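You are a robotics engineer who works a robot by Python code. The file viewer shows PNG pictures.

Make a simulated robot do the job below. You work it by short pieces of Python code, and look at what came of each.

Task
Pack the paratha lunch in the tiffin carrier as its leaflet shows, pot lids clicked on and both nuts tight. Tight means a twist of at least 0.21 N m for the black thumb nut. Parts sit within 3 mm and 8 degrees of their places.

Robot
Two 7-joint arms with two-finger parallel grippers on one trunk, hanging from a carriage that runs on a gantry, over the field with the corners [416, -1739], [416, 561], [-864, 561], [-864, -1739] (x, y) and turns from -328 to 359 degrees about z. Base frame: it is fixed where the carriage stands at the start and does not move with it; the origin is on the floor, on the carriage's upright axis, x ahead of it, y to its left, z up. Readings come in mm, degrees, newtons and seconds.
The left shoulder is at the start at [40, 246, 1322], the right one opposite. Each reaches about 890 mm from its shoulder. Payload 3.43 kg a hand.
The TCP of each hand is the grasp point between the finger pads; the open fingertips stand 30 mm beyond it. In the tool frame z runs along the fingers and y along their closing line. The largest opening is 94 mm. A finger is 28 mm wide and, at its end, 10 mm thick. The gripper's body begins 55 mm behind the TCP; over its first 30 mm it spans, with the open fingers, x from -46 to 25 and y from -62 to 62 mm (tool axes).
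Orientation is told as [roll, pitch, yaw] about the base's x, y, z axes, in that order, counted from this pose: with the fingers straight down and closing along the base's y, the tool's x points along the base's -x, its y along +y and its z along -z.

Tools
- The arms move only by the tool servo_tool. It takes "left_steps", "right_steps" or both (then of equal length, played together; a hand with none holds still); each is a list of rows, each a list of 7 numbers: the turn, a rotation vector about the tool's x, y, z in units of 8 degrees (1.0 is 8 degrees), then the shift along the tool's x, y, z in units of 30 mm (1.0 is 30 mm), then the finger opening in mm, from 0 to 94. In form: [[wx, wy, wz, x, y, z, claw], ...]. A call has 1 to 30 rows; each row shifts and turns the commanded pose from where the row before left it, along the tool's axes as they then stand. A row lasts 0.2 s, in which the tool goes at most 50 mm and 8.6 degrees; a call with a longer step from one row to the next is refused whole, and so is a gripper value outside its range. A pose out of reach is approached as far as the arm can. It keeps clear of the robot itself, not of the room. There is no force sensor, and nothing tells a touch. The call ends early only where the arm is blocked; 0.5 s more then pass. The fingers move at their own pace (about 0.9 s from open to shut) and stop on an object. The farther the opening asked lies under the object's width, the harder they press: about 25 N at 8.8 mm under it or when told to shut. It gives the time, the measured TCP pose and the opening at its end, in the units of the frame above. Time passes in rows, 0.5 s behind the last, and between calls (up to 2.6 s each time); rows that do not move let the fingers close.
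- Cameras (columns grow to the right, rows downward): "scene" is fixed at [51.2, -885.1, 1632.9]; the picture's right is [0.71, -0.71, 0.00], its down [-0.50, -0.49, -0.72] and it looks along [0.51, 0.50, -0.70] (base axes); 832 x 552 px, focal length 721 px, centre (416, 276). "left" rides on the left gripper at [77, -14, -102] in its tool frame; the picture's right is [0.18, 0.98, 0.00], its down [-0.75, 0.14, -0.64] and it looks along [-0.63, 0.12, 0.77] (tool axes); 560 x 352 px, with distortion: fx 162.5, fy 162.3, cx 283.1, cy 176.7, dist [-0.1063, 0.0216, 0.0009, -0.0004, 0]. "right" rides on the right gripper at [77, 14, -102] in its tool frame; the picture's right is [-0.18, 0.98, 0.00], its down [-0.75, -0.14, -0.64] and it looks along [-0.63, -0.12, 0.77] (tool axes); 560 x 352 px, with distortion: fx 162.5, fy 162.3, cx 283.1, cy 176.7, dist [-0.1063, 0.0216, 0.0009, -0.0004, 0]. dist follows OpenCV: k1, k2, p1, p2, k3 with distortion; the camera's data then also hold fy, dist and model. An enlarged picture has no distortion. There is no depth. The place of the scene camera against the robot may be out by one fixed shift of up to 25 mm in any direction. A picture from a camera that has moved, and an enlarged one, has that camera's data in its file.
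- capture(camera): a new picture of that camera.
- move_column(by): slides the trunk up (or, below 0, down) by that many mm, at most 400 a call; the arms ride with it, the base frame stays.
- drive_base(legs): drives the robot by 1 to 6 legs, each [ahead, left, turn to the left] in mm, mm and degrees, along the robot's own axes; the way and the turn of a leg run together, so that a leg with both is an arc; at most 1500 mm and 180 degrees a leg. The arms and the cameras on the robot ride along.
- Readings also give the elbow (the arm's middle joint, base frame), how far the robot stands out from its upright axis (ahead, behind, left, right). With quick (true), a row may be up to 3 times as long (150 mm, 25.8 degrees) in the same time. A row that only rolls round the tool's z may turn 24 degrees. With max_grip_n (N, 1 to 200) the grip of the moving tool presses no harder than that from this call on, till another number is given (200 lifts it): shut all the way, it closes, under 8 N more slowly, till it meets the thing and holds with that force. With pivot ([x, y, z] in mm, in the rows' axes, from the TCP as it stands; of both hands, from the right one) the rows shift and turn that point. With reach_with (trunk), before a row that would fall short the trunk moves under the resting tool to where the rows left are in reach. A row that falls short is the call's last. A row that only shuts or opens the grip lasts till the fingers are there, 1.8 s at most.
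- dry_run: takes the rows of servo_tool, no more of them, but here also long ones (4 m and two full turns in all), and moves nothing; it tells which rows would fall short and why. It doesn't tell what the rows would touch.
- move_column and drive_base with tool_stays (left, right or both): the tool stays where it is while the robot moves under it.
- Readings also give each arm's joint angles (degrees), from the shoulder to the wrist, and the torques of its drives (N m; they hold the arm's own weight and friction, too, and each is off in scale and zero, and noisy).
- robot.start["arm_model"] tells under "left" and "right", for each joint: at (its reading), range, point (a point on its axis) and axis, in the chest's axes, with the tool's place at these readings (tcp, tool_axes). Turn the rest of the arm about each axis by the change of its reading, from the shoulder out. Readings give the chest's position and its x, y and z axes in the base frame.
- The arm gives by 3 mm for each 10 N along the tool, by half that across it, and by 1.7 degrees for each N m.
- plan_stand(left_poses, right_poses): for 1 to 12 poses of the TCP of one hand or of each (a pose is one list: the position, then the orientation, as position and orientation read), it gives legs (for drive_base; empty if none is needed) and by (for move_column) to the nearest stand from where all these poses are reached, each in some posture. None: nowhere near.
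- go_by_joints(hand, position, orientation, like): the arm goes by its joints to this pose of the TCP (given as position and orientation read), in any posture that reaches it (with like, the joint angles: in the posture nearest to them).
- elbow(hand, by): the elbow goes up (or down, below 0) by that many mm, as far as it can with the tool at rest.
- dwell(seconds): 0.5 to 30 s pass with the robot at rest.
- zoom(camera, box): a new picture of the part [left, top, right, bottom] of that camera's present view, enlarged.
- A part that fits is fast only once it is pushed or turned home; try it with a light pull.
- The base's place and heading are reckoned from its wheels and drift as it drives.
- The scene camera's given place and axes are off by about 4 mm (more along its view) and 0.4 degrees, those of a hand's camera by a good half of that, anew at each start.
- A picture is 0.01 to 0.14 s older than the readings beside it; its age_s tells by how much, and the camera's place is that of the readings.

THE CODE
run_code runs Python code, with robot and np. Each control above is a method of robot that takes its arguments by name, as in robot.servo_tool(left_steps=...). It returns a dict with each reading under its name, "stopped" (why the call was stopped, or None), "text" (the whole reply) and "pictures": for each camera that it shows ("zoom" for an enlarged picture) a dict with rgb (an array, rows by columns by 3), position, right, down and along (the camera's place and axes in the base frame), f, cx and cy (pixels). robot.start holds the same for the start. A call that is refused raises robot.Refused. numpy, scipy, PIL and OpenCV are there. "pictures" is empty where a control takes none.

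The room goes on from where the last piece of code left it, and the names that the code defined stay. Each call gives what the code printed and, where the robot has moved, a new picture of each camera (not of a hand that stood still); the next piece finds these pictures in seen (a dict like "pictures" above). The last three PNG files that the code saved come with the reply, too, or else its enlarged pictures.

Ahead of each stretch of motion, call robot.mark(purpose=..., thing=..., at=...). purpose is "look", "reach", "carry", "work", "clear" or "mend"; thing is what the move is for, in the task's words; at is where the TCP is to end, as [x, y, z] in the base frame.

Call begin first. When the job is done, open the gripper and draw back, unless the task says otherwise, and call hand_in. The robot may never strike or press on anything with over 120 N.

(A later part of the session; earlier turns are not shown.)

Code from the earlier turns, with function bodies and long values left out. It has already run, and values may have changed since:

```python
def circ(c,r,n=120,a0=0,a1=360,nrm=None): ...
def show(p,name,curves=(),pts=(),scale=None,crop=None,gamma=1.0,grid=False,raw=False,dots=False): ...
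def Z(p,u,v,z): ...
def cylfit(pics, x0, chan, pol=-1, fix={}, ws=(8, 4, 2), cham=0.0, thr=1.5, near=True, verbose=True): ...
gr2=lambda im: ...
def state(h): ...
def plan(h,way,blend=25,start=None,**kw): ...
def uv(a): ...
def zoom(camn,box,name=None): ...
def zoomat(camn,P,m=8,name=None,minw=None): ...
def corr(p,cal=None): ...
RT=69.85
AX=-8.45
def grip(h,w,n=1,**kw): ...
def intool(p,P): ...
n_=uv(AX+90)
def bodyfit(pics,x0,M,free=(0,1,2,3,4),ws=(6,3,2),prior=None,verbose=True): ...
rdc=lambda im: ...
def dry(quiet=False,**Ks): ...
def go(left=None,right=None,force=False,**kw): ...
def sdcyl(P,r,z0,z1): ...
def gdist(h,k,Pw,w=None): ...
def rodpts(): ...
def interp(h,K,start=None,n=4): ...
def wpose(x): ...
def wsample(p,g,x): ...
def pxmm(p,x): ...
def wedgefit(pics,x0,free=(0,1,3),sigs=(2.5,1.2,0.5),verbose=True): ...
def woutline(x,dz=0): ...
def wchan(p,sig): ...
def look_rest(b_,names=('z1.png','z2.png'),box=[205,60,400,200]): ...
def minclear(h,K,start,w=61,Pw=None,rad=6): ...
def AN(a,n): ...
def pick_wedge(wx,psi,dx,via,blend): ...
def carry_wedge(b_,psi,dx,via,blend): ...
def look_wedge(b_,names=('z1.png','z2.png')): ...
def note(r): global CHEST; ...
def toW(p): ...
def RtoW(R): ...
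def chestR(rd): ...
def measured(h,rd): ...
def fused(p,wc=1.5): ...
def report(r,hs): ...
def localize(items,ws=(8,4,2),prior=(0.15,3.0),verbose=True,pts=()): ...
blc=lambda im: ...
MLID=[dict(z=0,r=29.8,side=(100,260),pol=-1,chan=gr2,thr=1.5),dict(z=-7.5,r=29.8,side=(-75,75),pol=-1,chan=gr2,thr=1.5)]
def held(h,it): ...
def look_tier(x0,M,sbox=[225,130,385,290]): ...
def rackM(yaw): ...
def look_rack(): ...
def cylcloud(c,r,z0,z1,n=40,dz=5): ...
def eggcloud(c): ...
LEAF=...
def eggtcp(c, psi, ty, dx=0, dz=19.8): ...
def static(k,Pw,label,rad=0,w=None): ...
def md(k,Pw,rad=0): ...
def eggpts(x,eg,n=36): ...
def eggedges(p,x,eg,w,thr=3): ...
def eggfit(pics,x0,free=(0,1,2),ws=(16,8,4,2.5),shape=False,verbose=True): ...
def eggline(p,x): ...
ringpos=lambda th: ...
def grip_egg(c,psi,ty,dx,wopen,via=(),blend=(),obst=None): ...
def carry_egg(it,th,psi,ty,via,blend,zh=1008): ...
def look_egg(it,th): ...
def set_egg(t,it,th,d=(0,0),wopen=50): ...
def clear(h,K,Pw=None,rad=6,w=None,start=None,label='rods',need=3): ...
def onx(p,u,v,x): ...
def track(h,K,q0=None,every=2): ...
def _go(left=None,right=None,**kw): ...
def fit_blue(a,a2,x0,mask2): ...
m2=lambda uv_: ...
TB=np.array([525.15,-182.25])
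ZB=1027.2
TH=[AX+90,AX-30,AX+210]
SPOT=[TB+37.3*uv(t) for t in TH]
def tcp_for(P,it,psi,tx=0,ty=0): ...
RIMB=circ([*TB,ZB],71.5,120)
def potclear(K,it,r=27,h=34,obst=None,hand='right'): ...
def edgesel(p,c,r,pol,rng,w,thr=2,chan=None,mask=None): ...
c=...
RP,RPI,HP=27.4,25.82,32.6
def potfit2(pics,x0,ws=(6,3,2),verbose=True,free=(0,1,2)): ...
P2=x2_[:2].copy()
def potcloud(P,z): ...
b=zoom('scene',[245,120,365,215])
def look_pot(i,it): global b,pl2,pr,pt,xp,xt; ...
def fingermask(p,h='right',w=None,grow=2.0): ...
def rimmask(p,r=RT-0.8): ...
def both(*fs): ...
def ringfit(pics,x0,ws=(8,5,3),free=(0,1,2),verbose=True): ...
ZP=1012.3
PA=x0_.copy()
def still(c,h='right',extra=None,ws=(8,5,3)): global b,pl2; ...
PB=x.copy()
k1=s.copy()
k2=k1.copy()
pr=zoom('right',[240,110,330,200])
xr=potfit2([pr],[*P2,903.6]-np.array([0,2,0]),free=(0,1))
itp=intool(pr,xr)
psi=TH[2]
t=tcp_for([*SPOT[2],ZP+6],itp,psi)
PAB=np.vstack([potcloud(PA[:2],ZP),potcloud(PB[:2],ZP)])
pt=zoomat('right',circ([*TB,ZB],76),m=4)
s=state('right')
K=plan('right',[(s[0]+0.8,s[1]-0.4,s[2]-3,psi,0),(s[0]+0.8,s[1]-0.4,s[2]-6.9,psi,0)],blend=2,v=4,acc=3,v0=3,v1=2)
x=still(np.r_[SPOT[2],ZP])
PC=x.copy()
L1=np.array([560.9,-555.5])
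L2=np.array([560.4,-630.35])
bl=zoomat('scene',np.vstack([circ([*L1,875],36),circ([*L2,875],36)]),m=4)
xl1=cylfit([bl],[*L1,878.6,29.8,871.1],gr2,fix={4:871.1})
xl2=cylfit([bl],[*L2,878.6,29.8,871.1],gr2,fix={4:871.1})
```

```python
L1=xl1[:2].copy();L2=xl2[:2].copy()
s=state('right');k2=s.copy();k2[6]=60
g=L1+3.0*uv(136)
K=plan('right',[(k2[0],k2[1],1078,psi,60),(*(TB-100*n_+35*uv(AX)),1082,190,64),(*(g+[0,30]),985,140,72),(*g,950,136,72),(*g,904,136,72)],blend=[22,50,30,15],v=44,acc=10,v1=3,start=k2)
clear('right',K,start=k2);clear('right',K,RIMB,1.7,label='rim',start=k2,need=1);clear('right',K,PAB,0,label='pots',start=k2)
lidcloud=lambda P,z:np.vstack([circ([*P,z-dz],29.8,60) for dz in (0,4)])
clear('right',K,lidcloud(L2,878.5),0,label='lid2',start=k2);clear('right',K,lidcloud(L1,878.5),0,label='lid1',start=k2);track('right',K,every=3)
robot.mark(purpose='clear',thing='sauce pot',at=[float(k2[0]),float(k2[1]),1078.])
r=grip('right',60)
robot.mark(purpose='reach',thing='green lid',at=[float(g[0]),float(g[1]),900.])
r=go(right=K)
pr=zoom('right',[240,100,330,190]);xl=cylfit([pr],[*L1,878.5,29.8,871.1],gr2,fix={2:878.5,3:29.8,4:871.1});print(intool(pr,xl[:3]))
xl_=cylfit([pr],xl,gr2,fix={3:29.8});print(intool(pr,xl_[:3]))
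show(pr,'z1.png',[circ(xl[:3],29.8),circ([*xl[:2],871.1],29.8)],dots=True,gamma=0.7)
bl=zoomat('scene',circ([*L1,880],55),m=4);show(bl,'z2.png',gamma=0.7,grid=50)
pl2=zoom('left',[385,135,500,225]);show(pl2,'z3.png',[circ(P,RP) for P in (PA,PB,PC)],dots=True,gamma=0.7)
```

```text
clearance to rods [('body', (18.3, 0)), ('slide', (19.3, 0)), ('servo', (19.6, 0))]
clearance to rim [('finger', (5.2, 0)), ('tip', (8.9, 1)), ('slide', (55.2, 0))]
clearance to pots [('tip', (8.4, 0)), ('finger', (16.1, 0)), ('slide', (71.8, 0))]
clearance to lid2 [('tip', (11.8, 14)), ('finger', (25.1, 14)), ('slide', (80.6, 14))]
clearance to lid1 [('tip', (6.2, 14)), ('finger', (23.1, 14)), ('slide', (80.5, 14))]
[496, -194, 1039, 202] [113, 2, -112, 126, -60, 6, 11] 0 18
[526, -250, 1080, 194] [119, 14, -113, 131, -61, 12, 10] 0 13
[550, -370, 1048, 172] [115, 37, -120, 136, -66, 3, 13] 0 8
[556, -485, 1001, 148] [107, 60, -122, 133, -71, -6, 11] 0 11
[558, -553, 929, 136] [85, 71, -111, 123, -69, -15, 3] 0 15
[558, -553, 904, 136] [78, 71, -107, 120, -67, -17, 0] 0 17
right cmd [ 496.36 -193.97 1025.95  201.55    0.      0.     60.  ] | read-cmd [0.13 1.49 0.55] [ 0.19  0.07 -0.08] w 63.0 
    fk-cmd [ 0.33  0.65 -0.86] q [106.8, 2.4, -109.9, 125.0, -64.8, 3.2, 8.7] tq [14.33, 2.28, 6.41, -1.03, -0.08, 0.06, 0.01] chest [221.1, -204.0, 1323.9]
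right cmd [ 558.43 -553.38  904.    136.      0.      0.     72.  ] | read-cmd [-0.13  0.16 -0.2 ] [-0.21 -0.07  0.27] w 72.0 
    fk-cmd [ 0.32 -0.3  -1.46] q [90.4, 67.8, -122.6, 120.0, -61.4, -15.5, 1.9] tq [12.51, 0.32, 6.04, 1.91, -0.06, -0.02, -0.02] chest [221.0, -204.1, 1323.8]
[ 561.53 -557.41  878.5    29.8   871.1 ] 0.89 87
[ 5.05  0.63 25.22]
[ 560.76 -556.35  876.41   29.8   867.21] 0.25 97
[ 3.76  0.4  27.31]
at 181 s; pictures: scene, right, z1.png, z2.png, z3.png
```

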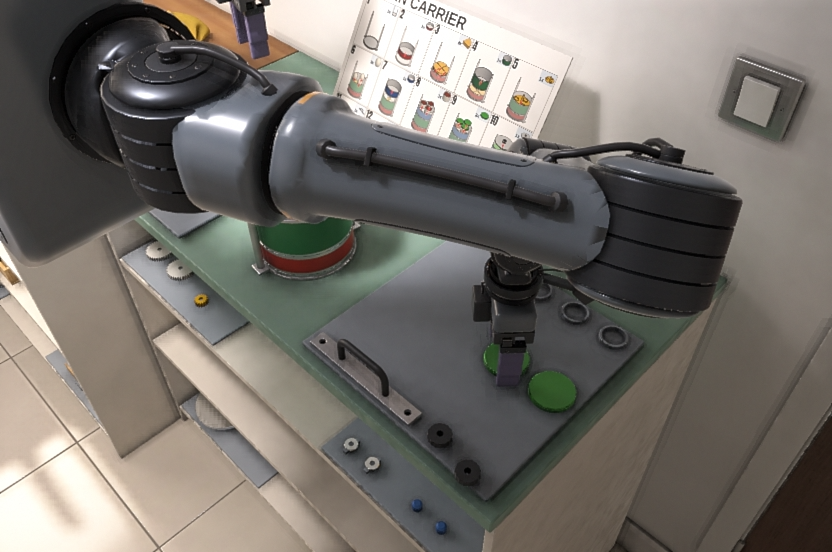

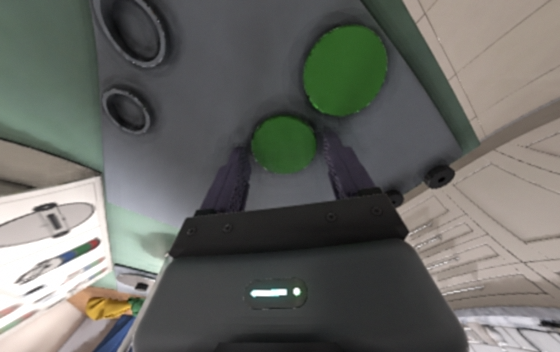

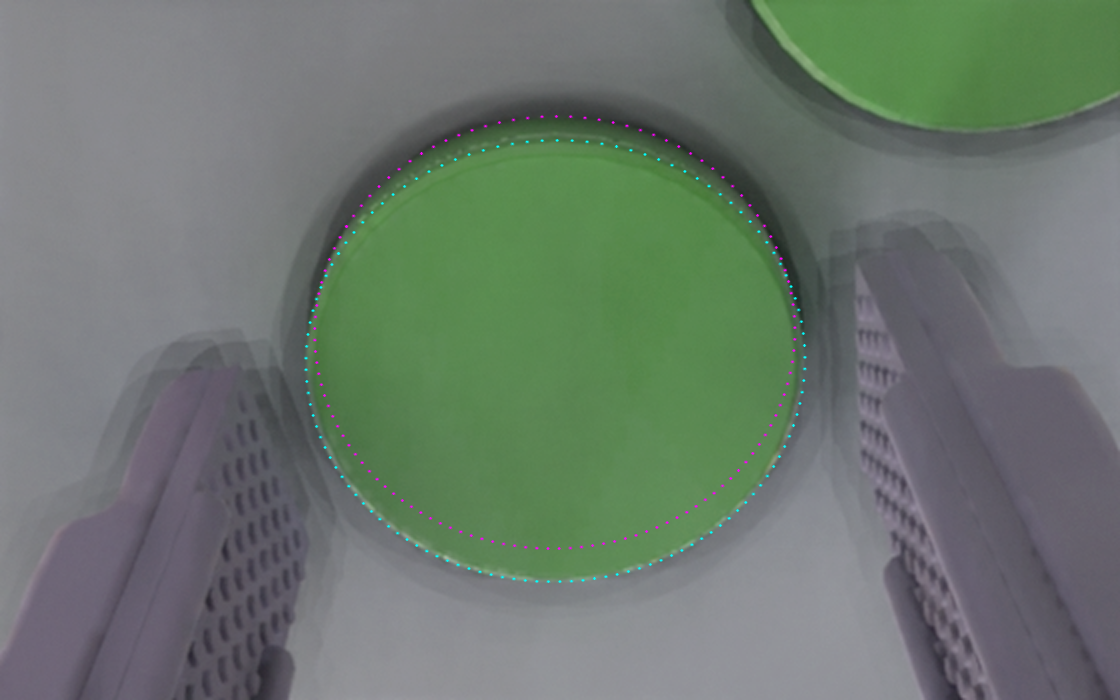

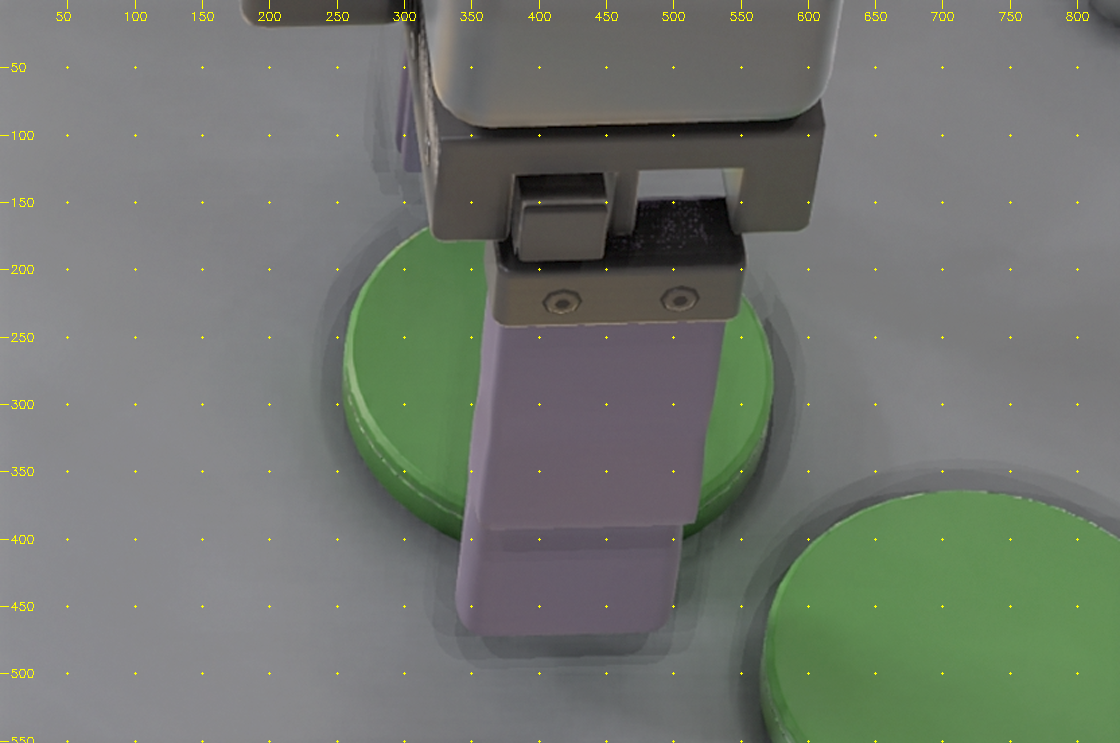

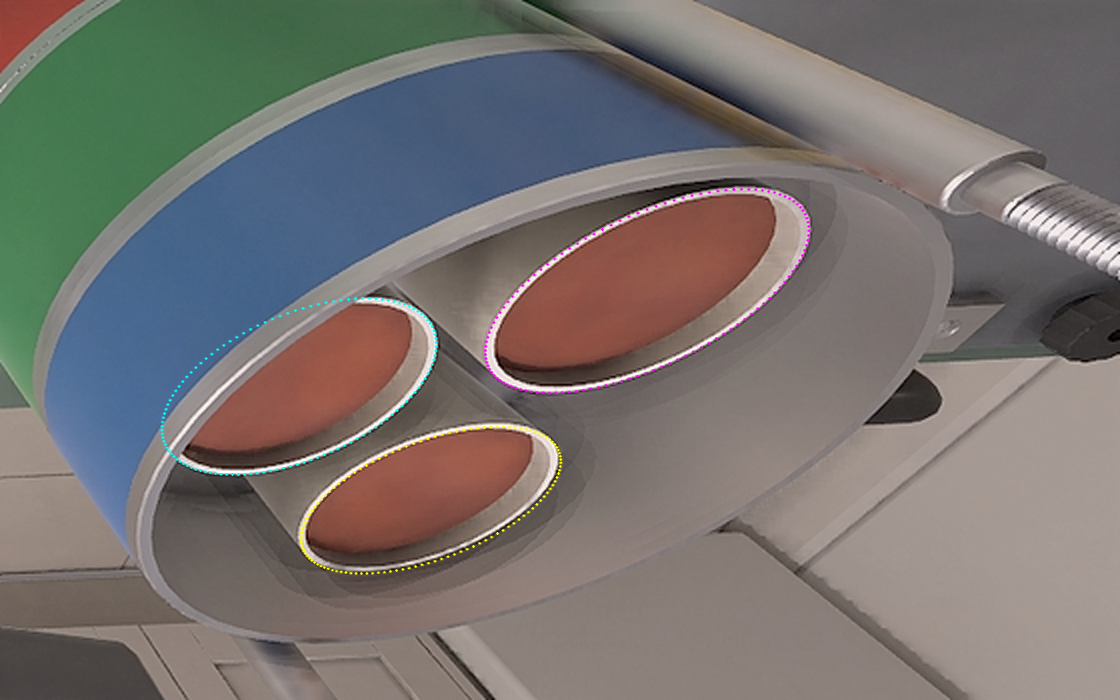

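```python
q=corr(bl);pos,R=corr(pr)['tool']
for th in (9.5,10,10.5):
    o_,d_=q['position'],None
    P0=Z(bl,420,470.5,871.);d_=(P0-o_)/np.linalg.norm(P0-o_)
    yv=R[:,1];pl_=np.r_[L1,875]+yv*(36+th-0.2)
    t_=((pl_-o_)@yv)/(d_@yv);P=o_+t_*d_;print(th,P,'tip over tray',P[2]-871.1,'tool z',(P-pos)@R)
pl2['mask']=rimmask(pl2)
for P in (PA,PB,PC):
    x=ringfit([pl2],[*P[:2],ZP],free=(0,1),ws=(12,8,5));print('   ',x[:2]-P[:2])
```

```text
9.5 [ 526.33 -585.37  876.56] tip over tray 5.459672967170263 tool z [-1.   45.17 27.21]
10 [ 525.9  -585.65  877.23] tip over tray 6.134688393573583 tool z [-1.11 45.67 26.53]
10.5 [ 525.48 -585.94  877.91] tip over tray 6.809703819976789 tool z [-1.22 46.17 25.86]
[ 531.54 -145.04 1012.3 ] [(39, 0.09), (105, 0.14)]
    [0.29 0.11]
[ 554.89 -205.   1012.3 ] [(109, 0.1), (180, 0.2)]
    [0.55 0.34]
[ 490.42 -194.85 1012.3 ] [(110, 0.09), (180, 0.28)]
    [0.16 0.14]
at 181 s; pictures: none, as the robot has not moved
```

```python
s=state('right');k1=s.copy();k1[2]-=3;k1[6]=70;k2=s.copy();k2[2]-=4.9;k2[6]=66
r=go(right=np.array([k1,k2]),max_grip_n=200)
r=grip('right',0)
pr=zoom('right',[240,100,330,190]);xl=cylfit([pr],[*L1,878.5,29.8,871.1],gr2,fix={2:878.5,3:29.8,4:871.1});print(intool(pr,xl[:3]))
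xl_=cylfit([pr],xl,gr2,fix={3:29.8});print(intool(pr,xl_[:3]))
show(pr,'z1.png',[circ(xl[:3],29.8),circ([*xl[:2],871.1],29.8)],dots=True,gamma=0.7)
bl=zoomat('scene',circ([*L1,880],45),m=4);xs=cylfit([bl],[*L1,878.5,29.8,871.1],gr2,fix={2:878.5,3:29.8,4:871.1});show(bl,'z2.png',[circ(xs[:3],29.8),circ([*xs[:2],871.1],29.8)],gamma=0.7,grid=50,dots=True)
pr_l1=pr
```

```text
right cmd [ 558.43 -553.38  899.1   136.      0.      0.     66.  ] | read-cmd [ 0.27  0.96 -0.1 ] [-0.14 -0.14  0.27] w 66.1 
    fk-cmd [ 1.95  0.77 -1.49] q [89.7, 67.2, -122.7, 119.3, -60.6, -15.8, 1.6] tq [11.95, 0.36, 6.59, 1.56, -0.06, 0.12, -0.02] chest [221.1, -204.0, 1323.8]
right cmd [ 558.43 -553.38  899.1   136.      0.      0.      0.  ] | read-cmd [ 0.27  0.96 -0.1 ] [-0.14 -0.14  0.27] w 59.2 
    fk-cmd [ 1.77  0.25 -1.49] q [89.7, 67.3, -122.7, 119.3, -60.6, -15.8, 1.6] tq [11.89, 0.2, 6.36, 1.62, -0.05, 0.1, 0.01] chest [221.1, -204.0, 1323.8]
[ 562.38 -556.73  878.5    29.8   871.1 ] 0.78 88
[ 4.86  0.52 20.29]
[ 561.82 -555.82  876.75   29.8   868.08] 0.33 99
[ 3.82  0.26 22.03]
[ 561.62 -554.47  878.5    29.8   871.1 ] 0.39 52
at 183 s; pictures: scene, right, z1.png, z2.png
```

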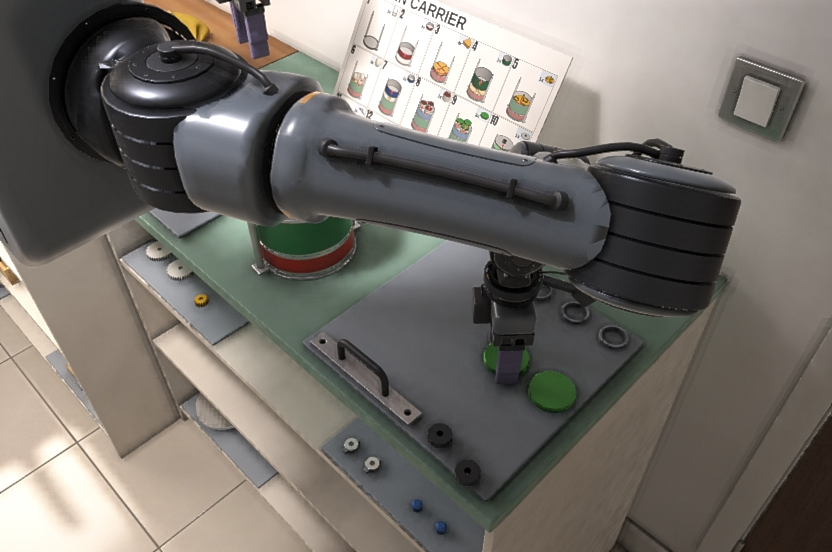

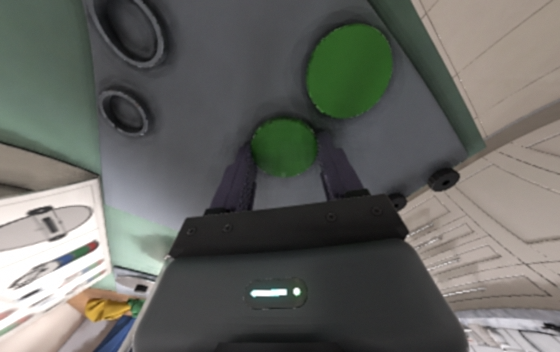

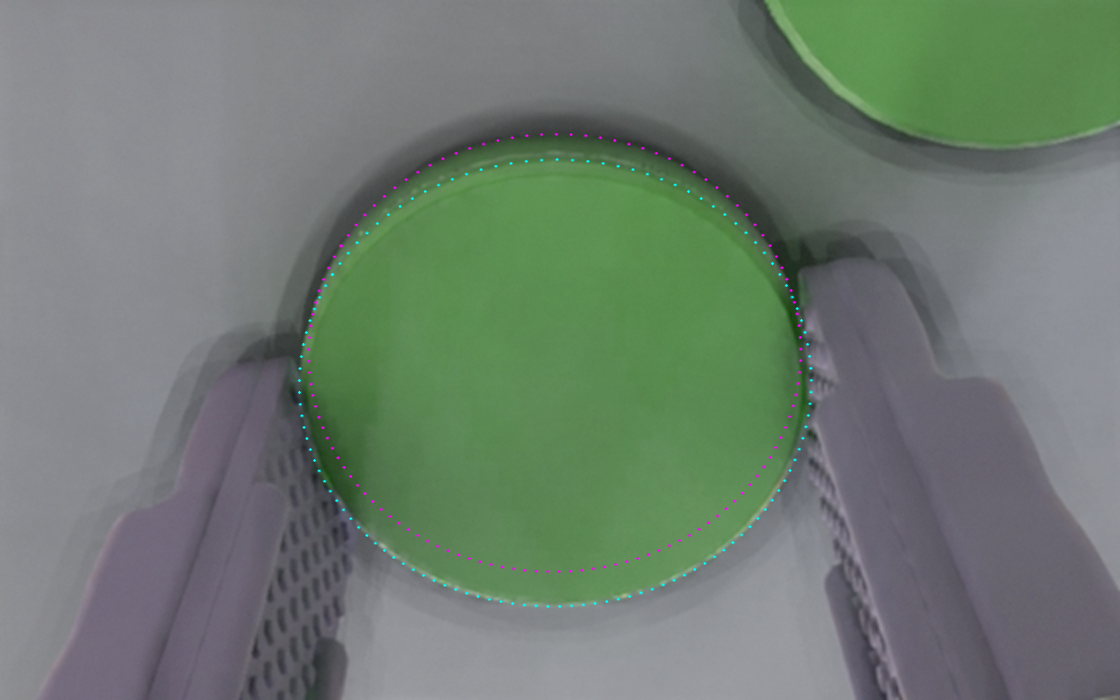

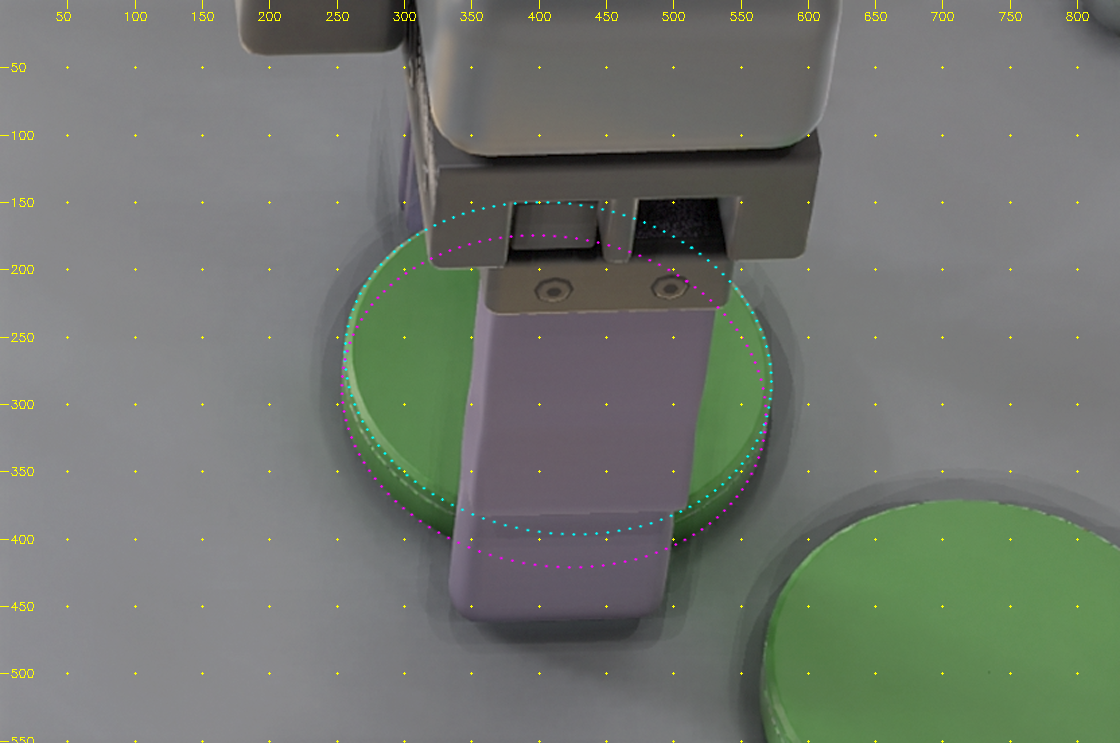

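```python
itl=np.array([4.3,0.35,21.0]);psi=TH[1]+180
PB=np.array([554.6,-205.15,ZP]);PA=np.array([531.4,-145.1,ZP]);PC=np.array([490.35,-194.9,ZP])
t=tcp_for([*PB[:2],ZP+5+7.4],itl,psi)+[1.0,-0.3,0];print(t)
s=state('right')
K=plan('right',[(s[0]+2,s[1]+6,960,136,0),(572,-345,1074,psi,0),(*(t[:2]-50*n_-4*uv(AX)),1078,psi,0),(t[0],t[1],1078,psi,0),(*t,psi,0)],blend=[40,50,30,22],v=44,acc=9,v0=7,v1=3)
print(np.round(K).astype(int))
clear('right',K,w=60);clear('right',K,RIMB,1.7,w=60,label='rim')
assert potclear(K,itl,29.8,7.5)>3.5
track('right',K,every=3)
robot.mark(purpose='carry',thing='green lid',at=[float(t[0]),float(t[1]),1036.])
r=go(right=K)
def lidpics(c):
    global pl2,b,pr
    pl2=zoomat('left',circ(c-[0,0,5],38),m=3,minw=60);b=zoomat('scene',circ(c-[0,0,5],42),m=3,minw=75);pr=zoom('right',[240,100,330,190])
    for p in (b,pl2): p['mask']=both(fingermask(p),rimmask(p))
def lidshow(x,P):
    cv=[circ(x[:3],29.8),circ(x[:3]-[0,0,7.4],29.8),circ(P,RP)]
    show(pr,'z1.png',cv,dots=True,gamma=0.7);show(pl2,'z2.png',cv,dots=True,gamma=0.7,grid=50);show(b,'z3.png',cv,dots=True,gamma=0.7,grid=50)
c=held('right',itl);lidpics(c)
x=bodyfit([b,pl2],np.r_[c,0,0],MLID,free=(0,1,2),ws=(10,6,3));print(x[:2]-PB[:2],x[2]-7.4-ZP,intool(pr,x[:3]))
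lidshow(x,PB)
```

```text
[ 552.45 -202.5  1045.7 ]
[[ 559 -552  910  136    0    0    0]
 [ 559 -550  928  136    0    0    0]
 [ 561 -541  953  136    0    0    0]
 [ 562 -516  978  137    0    0    0]
 [ 564 -480  998  138    0    0    0]
 [ 566 -444 1018  139    0    0    0]
 [ 568 -407 1039  140    0    0    0]
 [ 570 -371 1059  141    0    0    0]
 [ 565 -331 1072  141    0    0    0]
 [ 554 -292 1076  142    0    0    0]
 [ 545 -254 1078  142    0    0    0]
 [ 548 -223 1078  142    0    0    0]
 [ 552 -204 1067  142    0    0    0]
 [ 552 -203 1053  142    0    0    0]
 [ 552 -203 1046  142    0    0    0]]
clearance to rods [('finger', (12.0, 12)), ('tip', (14.0, 12)), ('slide', (29.5, 14))]
clearance to rim [('tip', (6.3, 13)), ('finger', (14.4, 14)), ('slide', (71.8, 14))]
load clearance 3.3 [ 555. -206. 1035.]
Traceback (most recent call last):
  File "code127", line 9, in <module>
    assert potclear(K,itl,29.8,7.5)>3.5
           ^^^^^^^^^^^^^^^^^^^^^^^^^^^^
AssertionError
at 183 s; pictures: none, as the robot has not moved
```

```python
t=tcp_for([*PB[:2],ZP+5+7.4],itl,psi)+[-0.3,0.3,0];print(t)
K=plan('right',[(s[0]+2,s[1]+6,960,136,0),(572,-345,1074,psi,0),(*(t[:2]-50*n_-10*uv(AX)),1078,psi,0),(t[0],t[1],1078,psi,0),(*t,psi,0)],blend=[40,50,30,22],v=44,acc=9,v0=7,v1=3)
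clear('right',K,w=60);clear('right',K,RIMB,1.7,w=60,label='rim')
assert potclear(K,itl,29.8,7.5)>4
robot.mark(purpose='carry',thing='green lid',at=[float(t[0]),float(t[1]),1036.])
r=go(right=K)
def lidpics(c):
    global pl2,b,pr
    pl2=zoomat('left',circ(c-[0,0,5],38),m=3,minw=60);b=zoomat('scene',circ(c-[0,0,5],42),m=3,minw=75);pr=zoom('right',[240,100,330,190])
    for p in (b,pl2): p['mask']=both(fingermask(p),rimmask(p))
def lidshow(x,P):
    cv=[circ(x[:3],29.8),circ(x[:3]-[0,0,7.4],29.8),circ(P,RP)]
    show(pr,'z1.png',cv,dots=True,gamma=0.7);show(pl2,'z2.png',cv,dots=True,gamma=0.7,grid=50);show(b,'z3.png',cv,dots=True,gamma=0.7,grid=50)
c=held('right',itl);lidpics(c)
x=bodyfit([b,pl2],np.r_[c,0,0],MLID,free=(0,1,2),ws=(10,6,3));print(x[:2]-PB[:2],x[2]-7.4-ZP,intool(pr,x[:3]))
lidshow(x,PB)
```

```text
[ 551.15 -201.9  1045.7 ]
clearance to rods [('finger', (15.2, 12)), ('tip', (16.7, 12)), ('slide', (30.1, 14))]
clearance to rim [('tip', (7.6, 14)), ('finger', (14.8, 14)), ('slide', (71.8, 14))]
load clearance 4.7 [ 554. -205. 1035.]
right cmd [ 551.15 -201.9  1045.7   141.55    0.      0.      0.  ] | read-cmd [-1.06  1.79  1.4 ] [ 0.02 -0.14 -0.18] w 59.2 
    fk-cmd [-2.57  0.99 -1.45] q [107.8, 7.2, -109.1, 118.9, -67.0, 7.4, 58.6] tq [15.24, 3.13, 6.82, -1.54, -0.03, -0.03, 0.02] chest [218.4, -203.9, 1323.9]
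[ 553.15 -202.66 1025.77    0.      0.  ] [(30, 0.41), (15, 0.32), (21, 2.02), (22, 0.48)]
[-1.45  2.49] 6.069244329260641 [ 3.21 -0.31 20.13]
at 187 s; pictures: scene, right, z1.png, z2.png, z3.png
```

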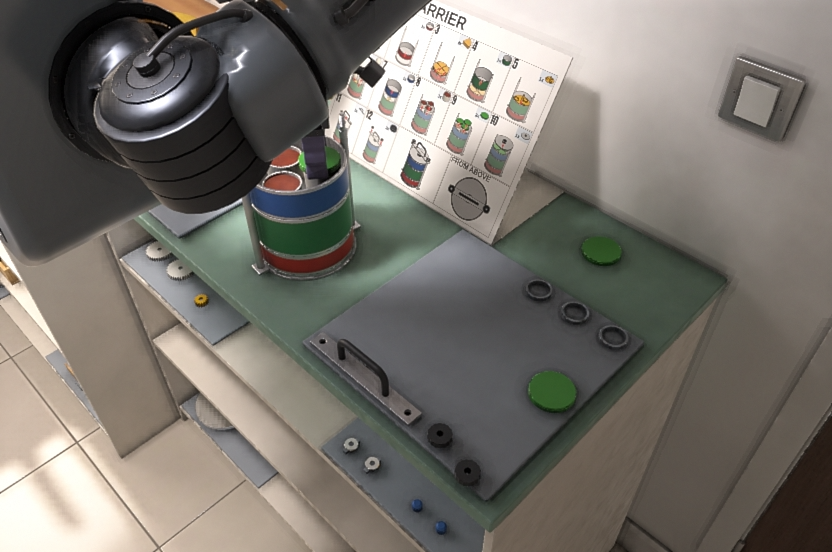

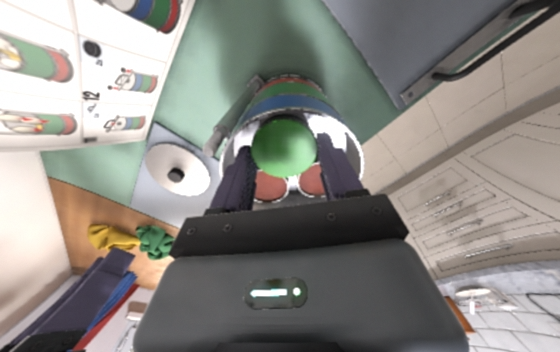

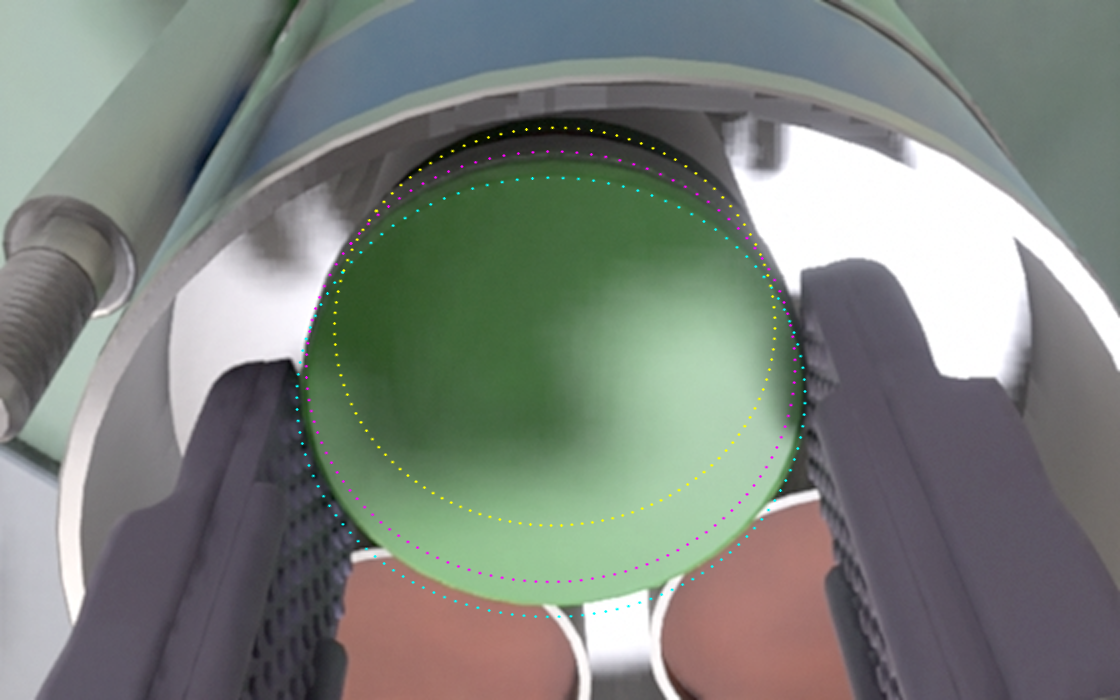

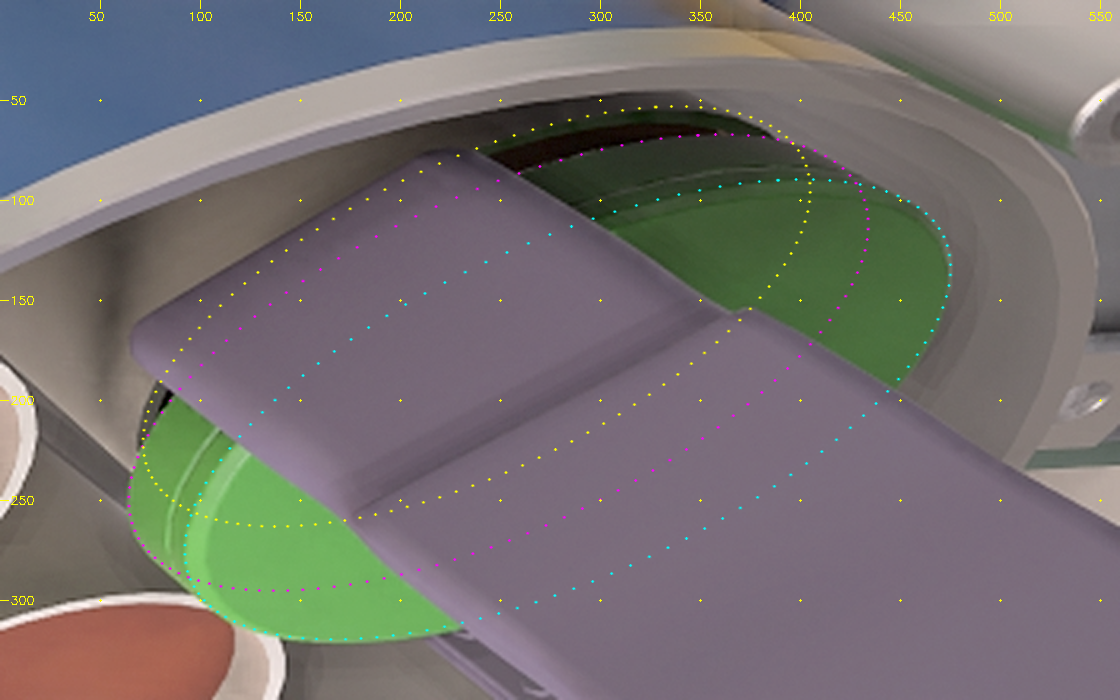

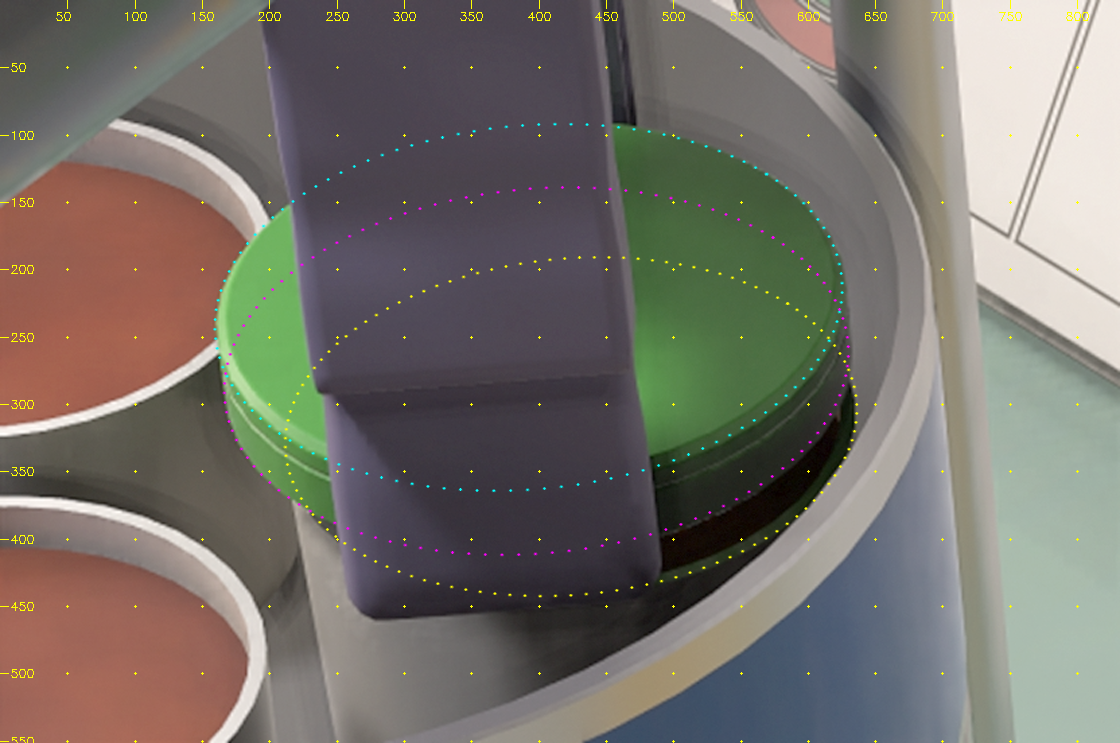

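```python
s=state('right');k1=s.copy();k1[:3]+=[1.2,-2.2,-2.5];k2=s.copy();k2[:3]+=[1.3,-2.4,-4.0]
r=go(right=np.array([k1,k2]))
c=x[:3]+k2[:3]-s[:3];lidpics(c)
x=bodyfit([b,pl2],np.r_[c,0,0],MLID,free=(0,1,2),ws=(8,5,3));print(x[:2]-PB[:2],x[2]-7.4-ZP,intool(pr,x[:3]))
x5=bodyfit([b,pl2],x,MLID,ws=(4,3))
lidshow(x,PB)
```

```text
right cmd [ 552.45 -204.3  1041.7   141.55    0.      0.      0.  ] | read-cmd [-1.06  2.19  0.1 ] [ 0.02 -0.14 -0.08] w 59.2 
    fk-cmd [-3.27  1.61 -1.58] q [107.4, 7.4, -109.6, 118.9, -66.7, 6.8, 58.2] tq [14.95, 2.24, 6.83, -1.71, -0.03, 0.0, -0.05] chest [218.4, -203.9, 1323.9]
[ 553.92 -204.92 1021.62    0.      0.  ] [(29, 0.55), (12, 1.33), (22, 0.89), (18, 0.3)]
[-0.68  0.23] 1.9200583002575513 [ 3.2  -0.36 19.93]
[ 554.01 -204.91 1021.63   -0.1     0.42] [(29, 0.77), (12, 0.66), (23, 0.51), (18, 0.14)]
at 188 s; pictures: scene, right, z1.png, z2.png, z3.png
```

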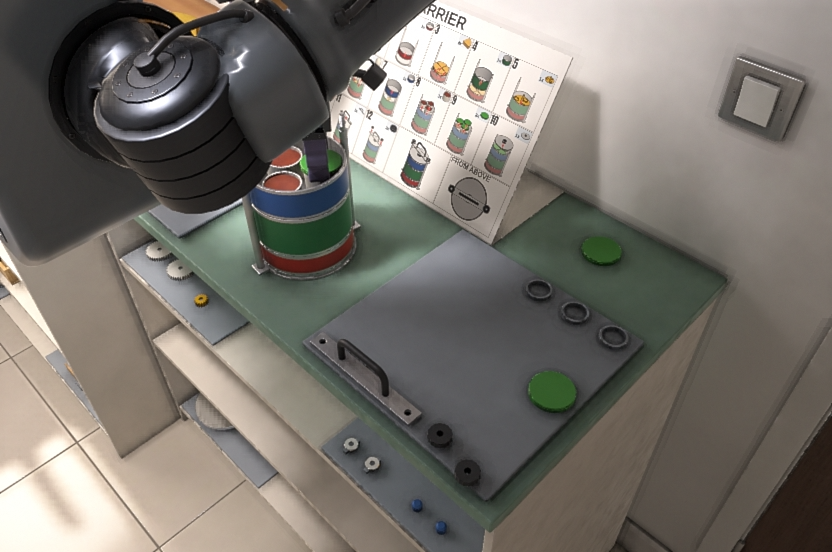

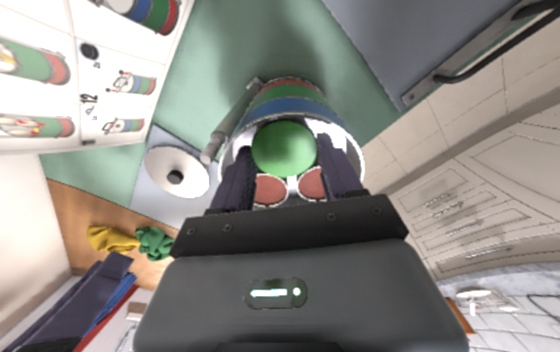

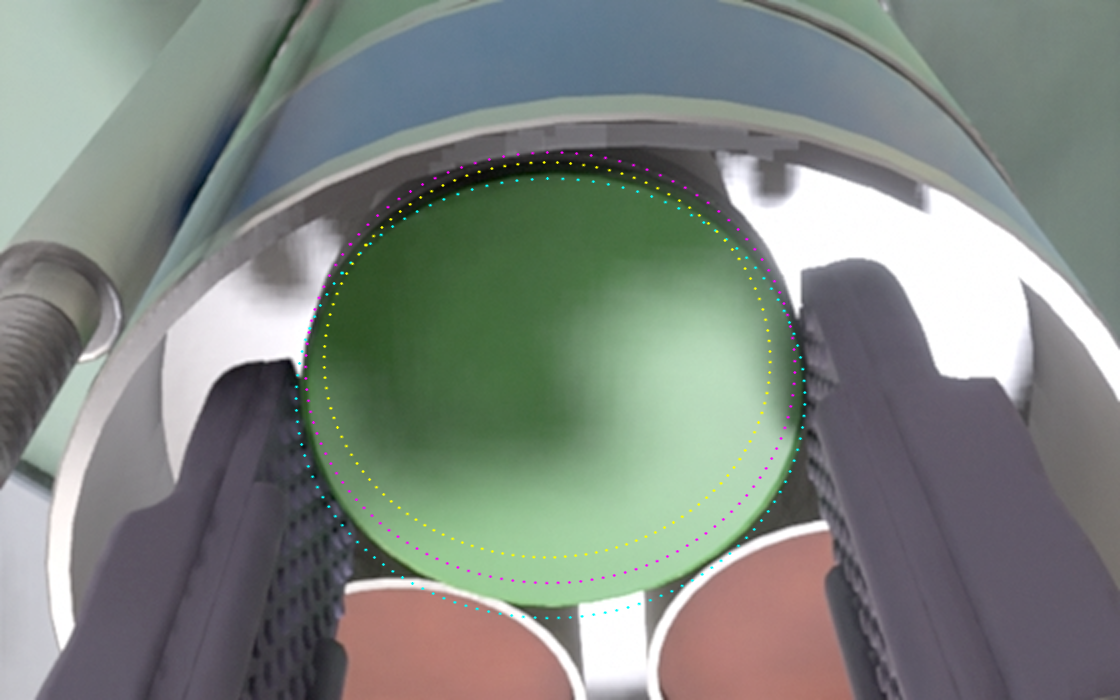

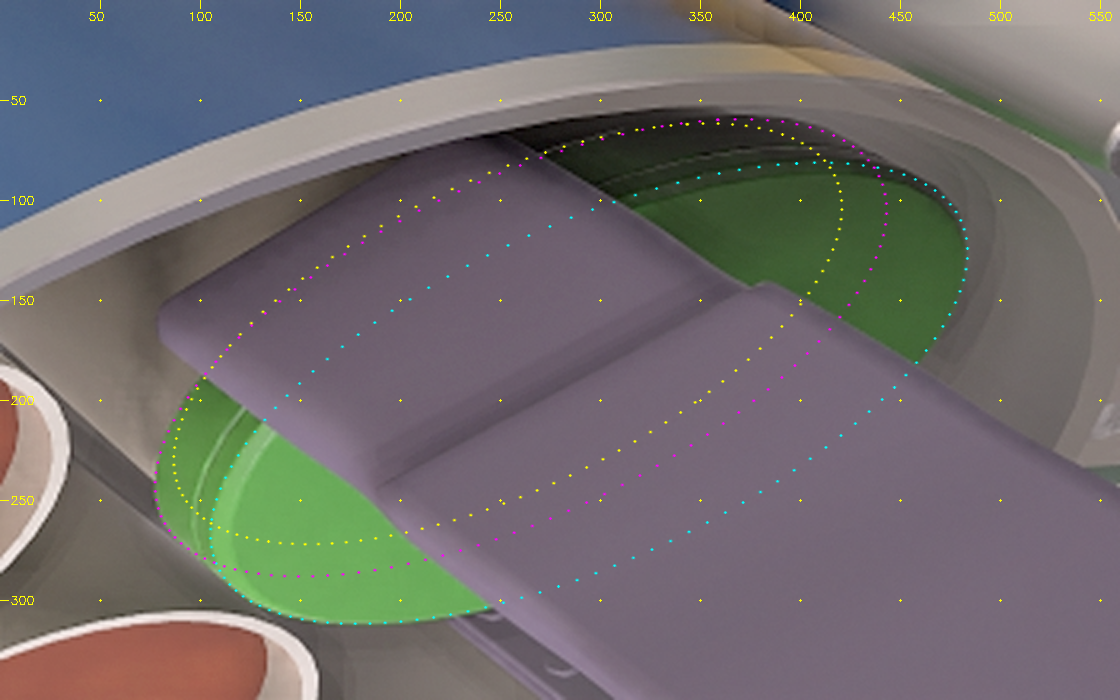

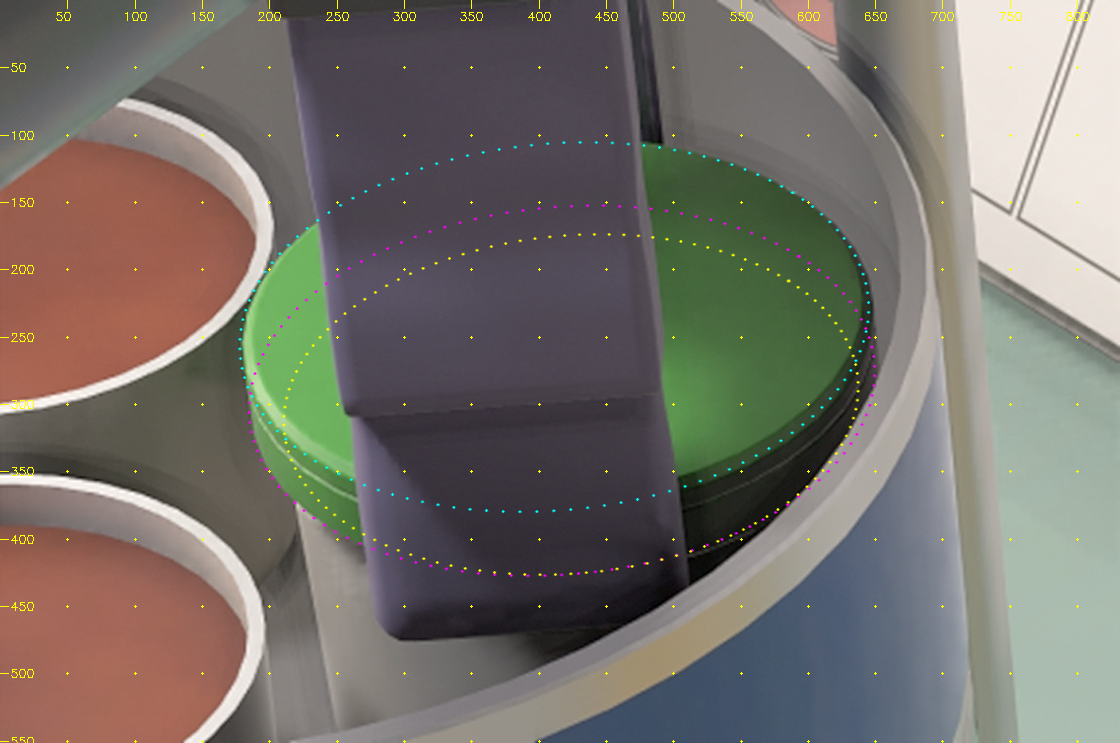

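```python
s=state('right');K=np.repeat(s[None],3,0);K[:,:3]+=[[0.6,-0.2,-1.5],[0.6,-0.2,-4.5],[0.6,-0.2,-7.5]]
robot.mark(purpose='work',thing='green lid',at=[float(s[0]),float(s[1]),1030.])
r=go(right=K)
def lidmeas(c,P,ws=(10,6,3)):
    lidpics(c)
    x=bodyfit([b,pl2],np.r_[c,0,0],MLID,free=(0,1,2),ws=ws);print('off',x[:2]-P[:2],'lid bottom - pot rim',round(x[2]-7.4-ZP,2),'in tool',intool(pr,x[:3]))
    x5=bodyfit([b,pl2],x,MLID,ws=(4,3));lidshow(x,P);return x
x=lidmeas(x[:3]+[0.6,-0.2,-5.5],PB,ws=(16,10,6,3))
```

```text
right cmd [ 553.05 -204.5  1034.2   141.55    0.      0.      0.  ] | read-cmd [-0.96  1.29  2.7 ] [ 0.02 -0.14 -0.08] w 59.2 
    fk-cmd [-2.93  0.97 -1.12] q [106.6, 7.3, -110.3, 118.5, -66.4, 5.9, 57.8] tq [15.04, 1.59, 6.09, -1.73, -0.12, -0.07, -0.02] chest [218.4, -203.9, 1324.0]
[ 554.31 -206.09 1014.88    0.      0.  ] [(29, 0.55), (14, 0.36), (14, 0.47)]
off [-0.29 -0.94] lid bottom - pot rim -4.82 in tool [ 3.34  0.3  19.97]
[ 554.72 -205.91 1014.89   -0.34    0.88] [(29, 0.62), (11, 0.86), (14, 0.19), (15, 0.34)]
at 188 s; pictures: scene, right, z1.png, z2.png, z3.png
```

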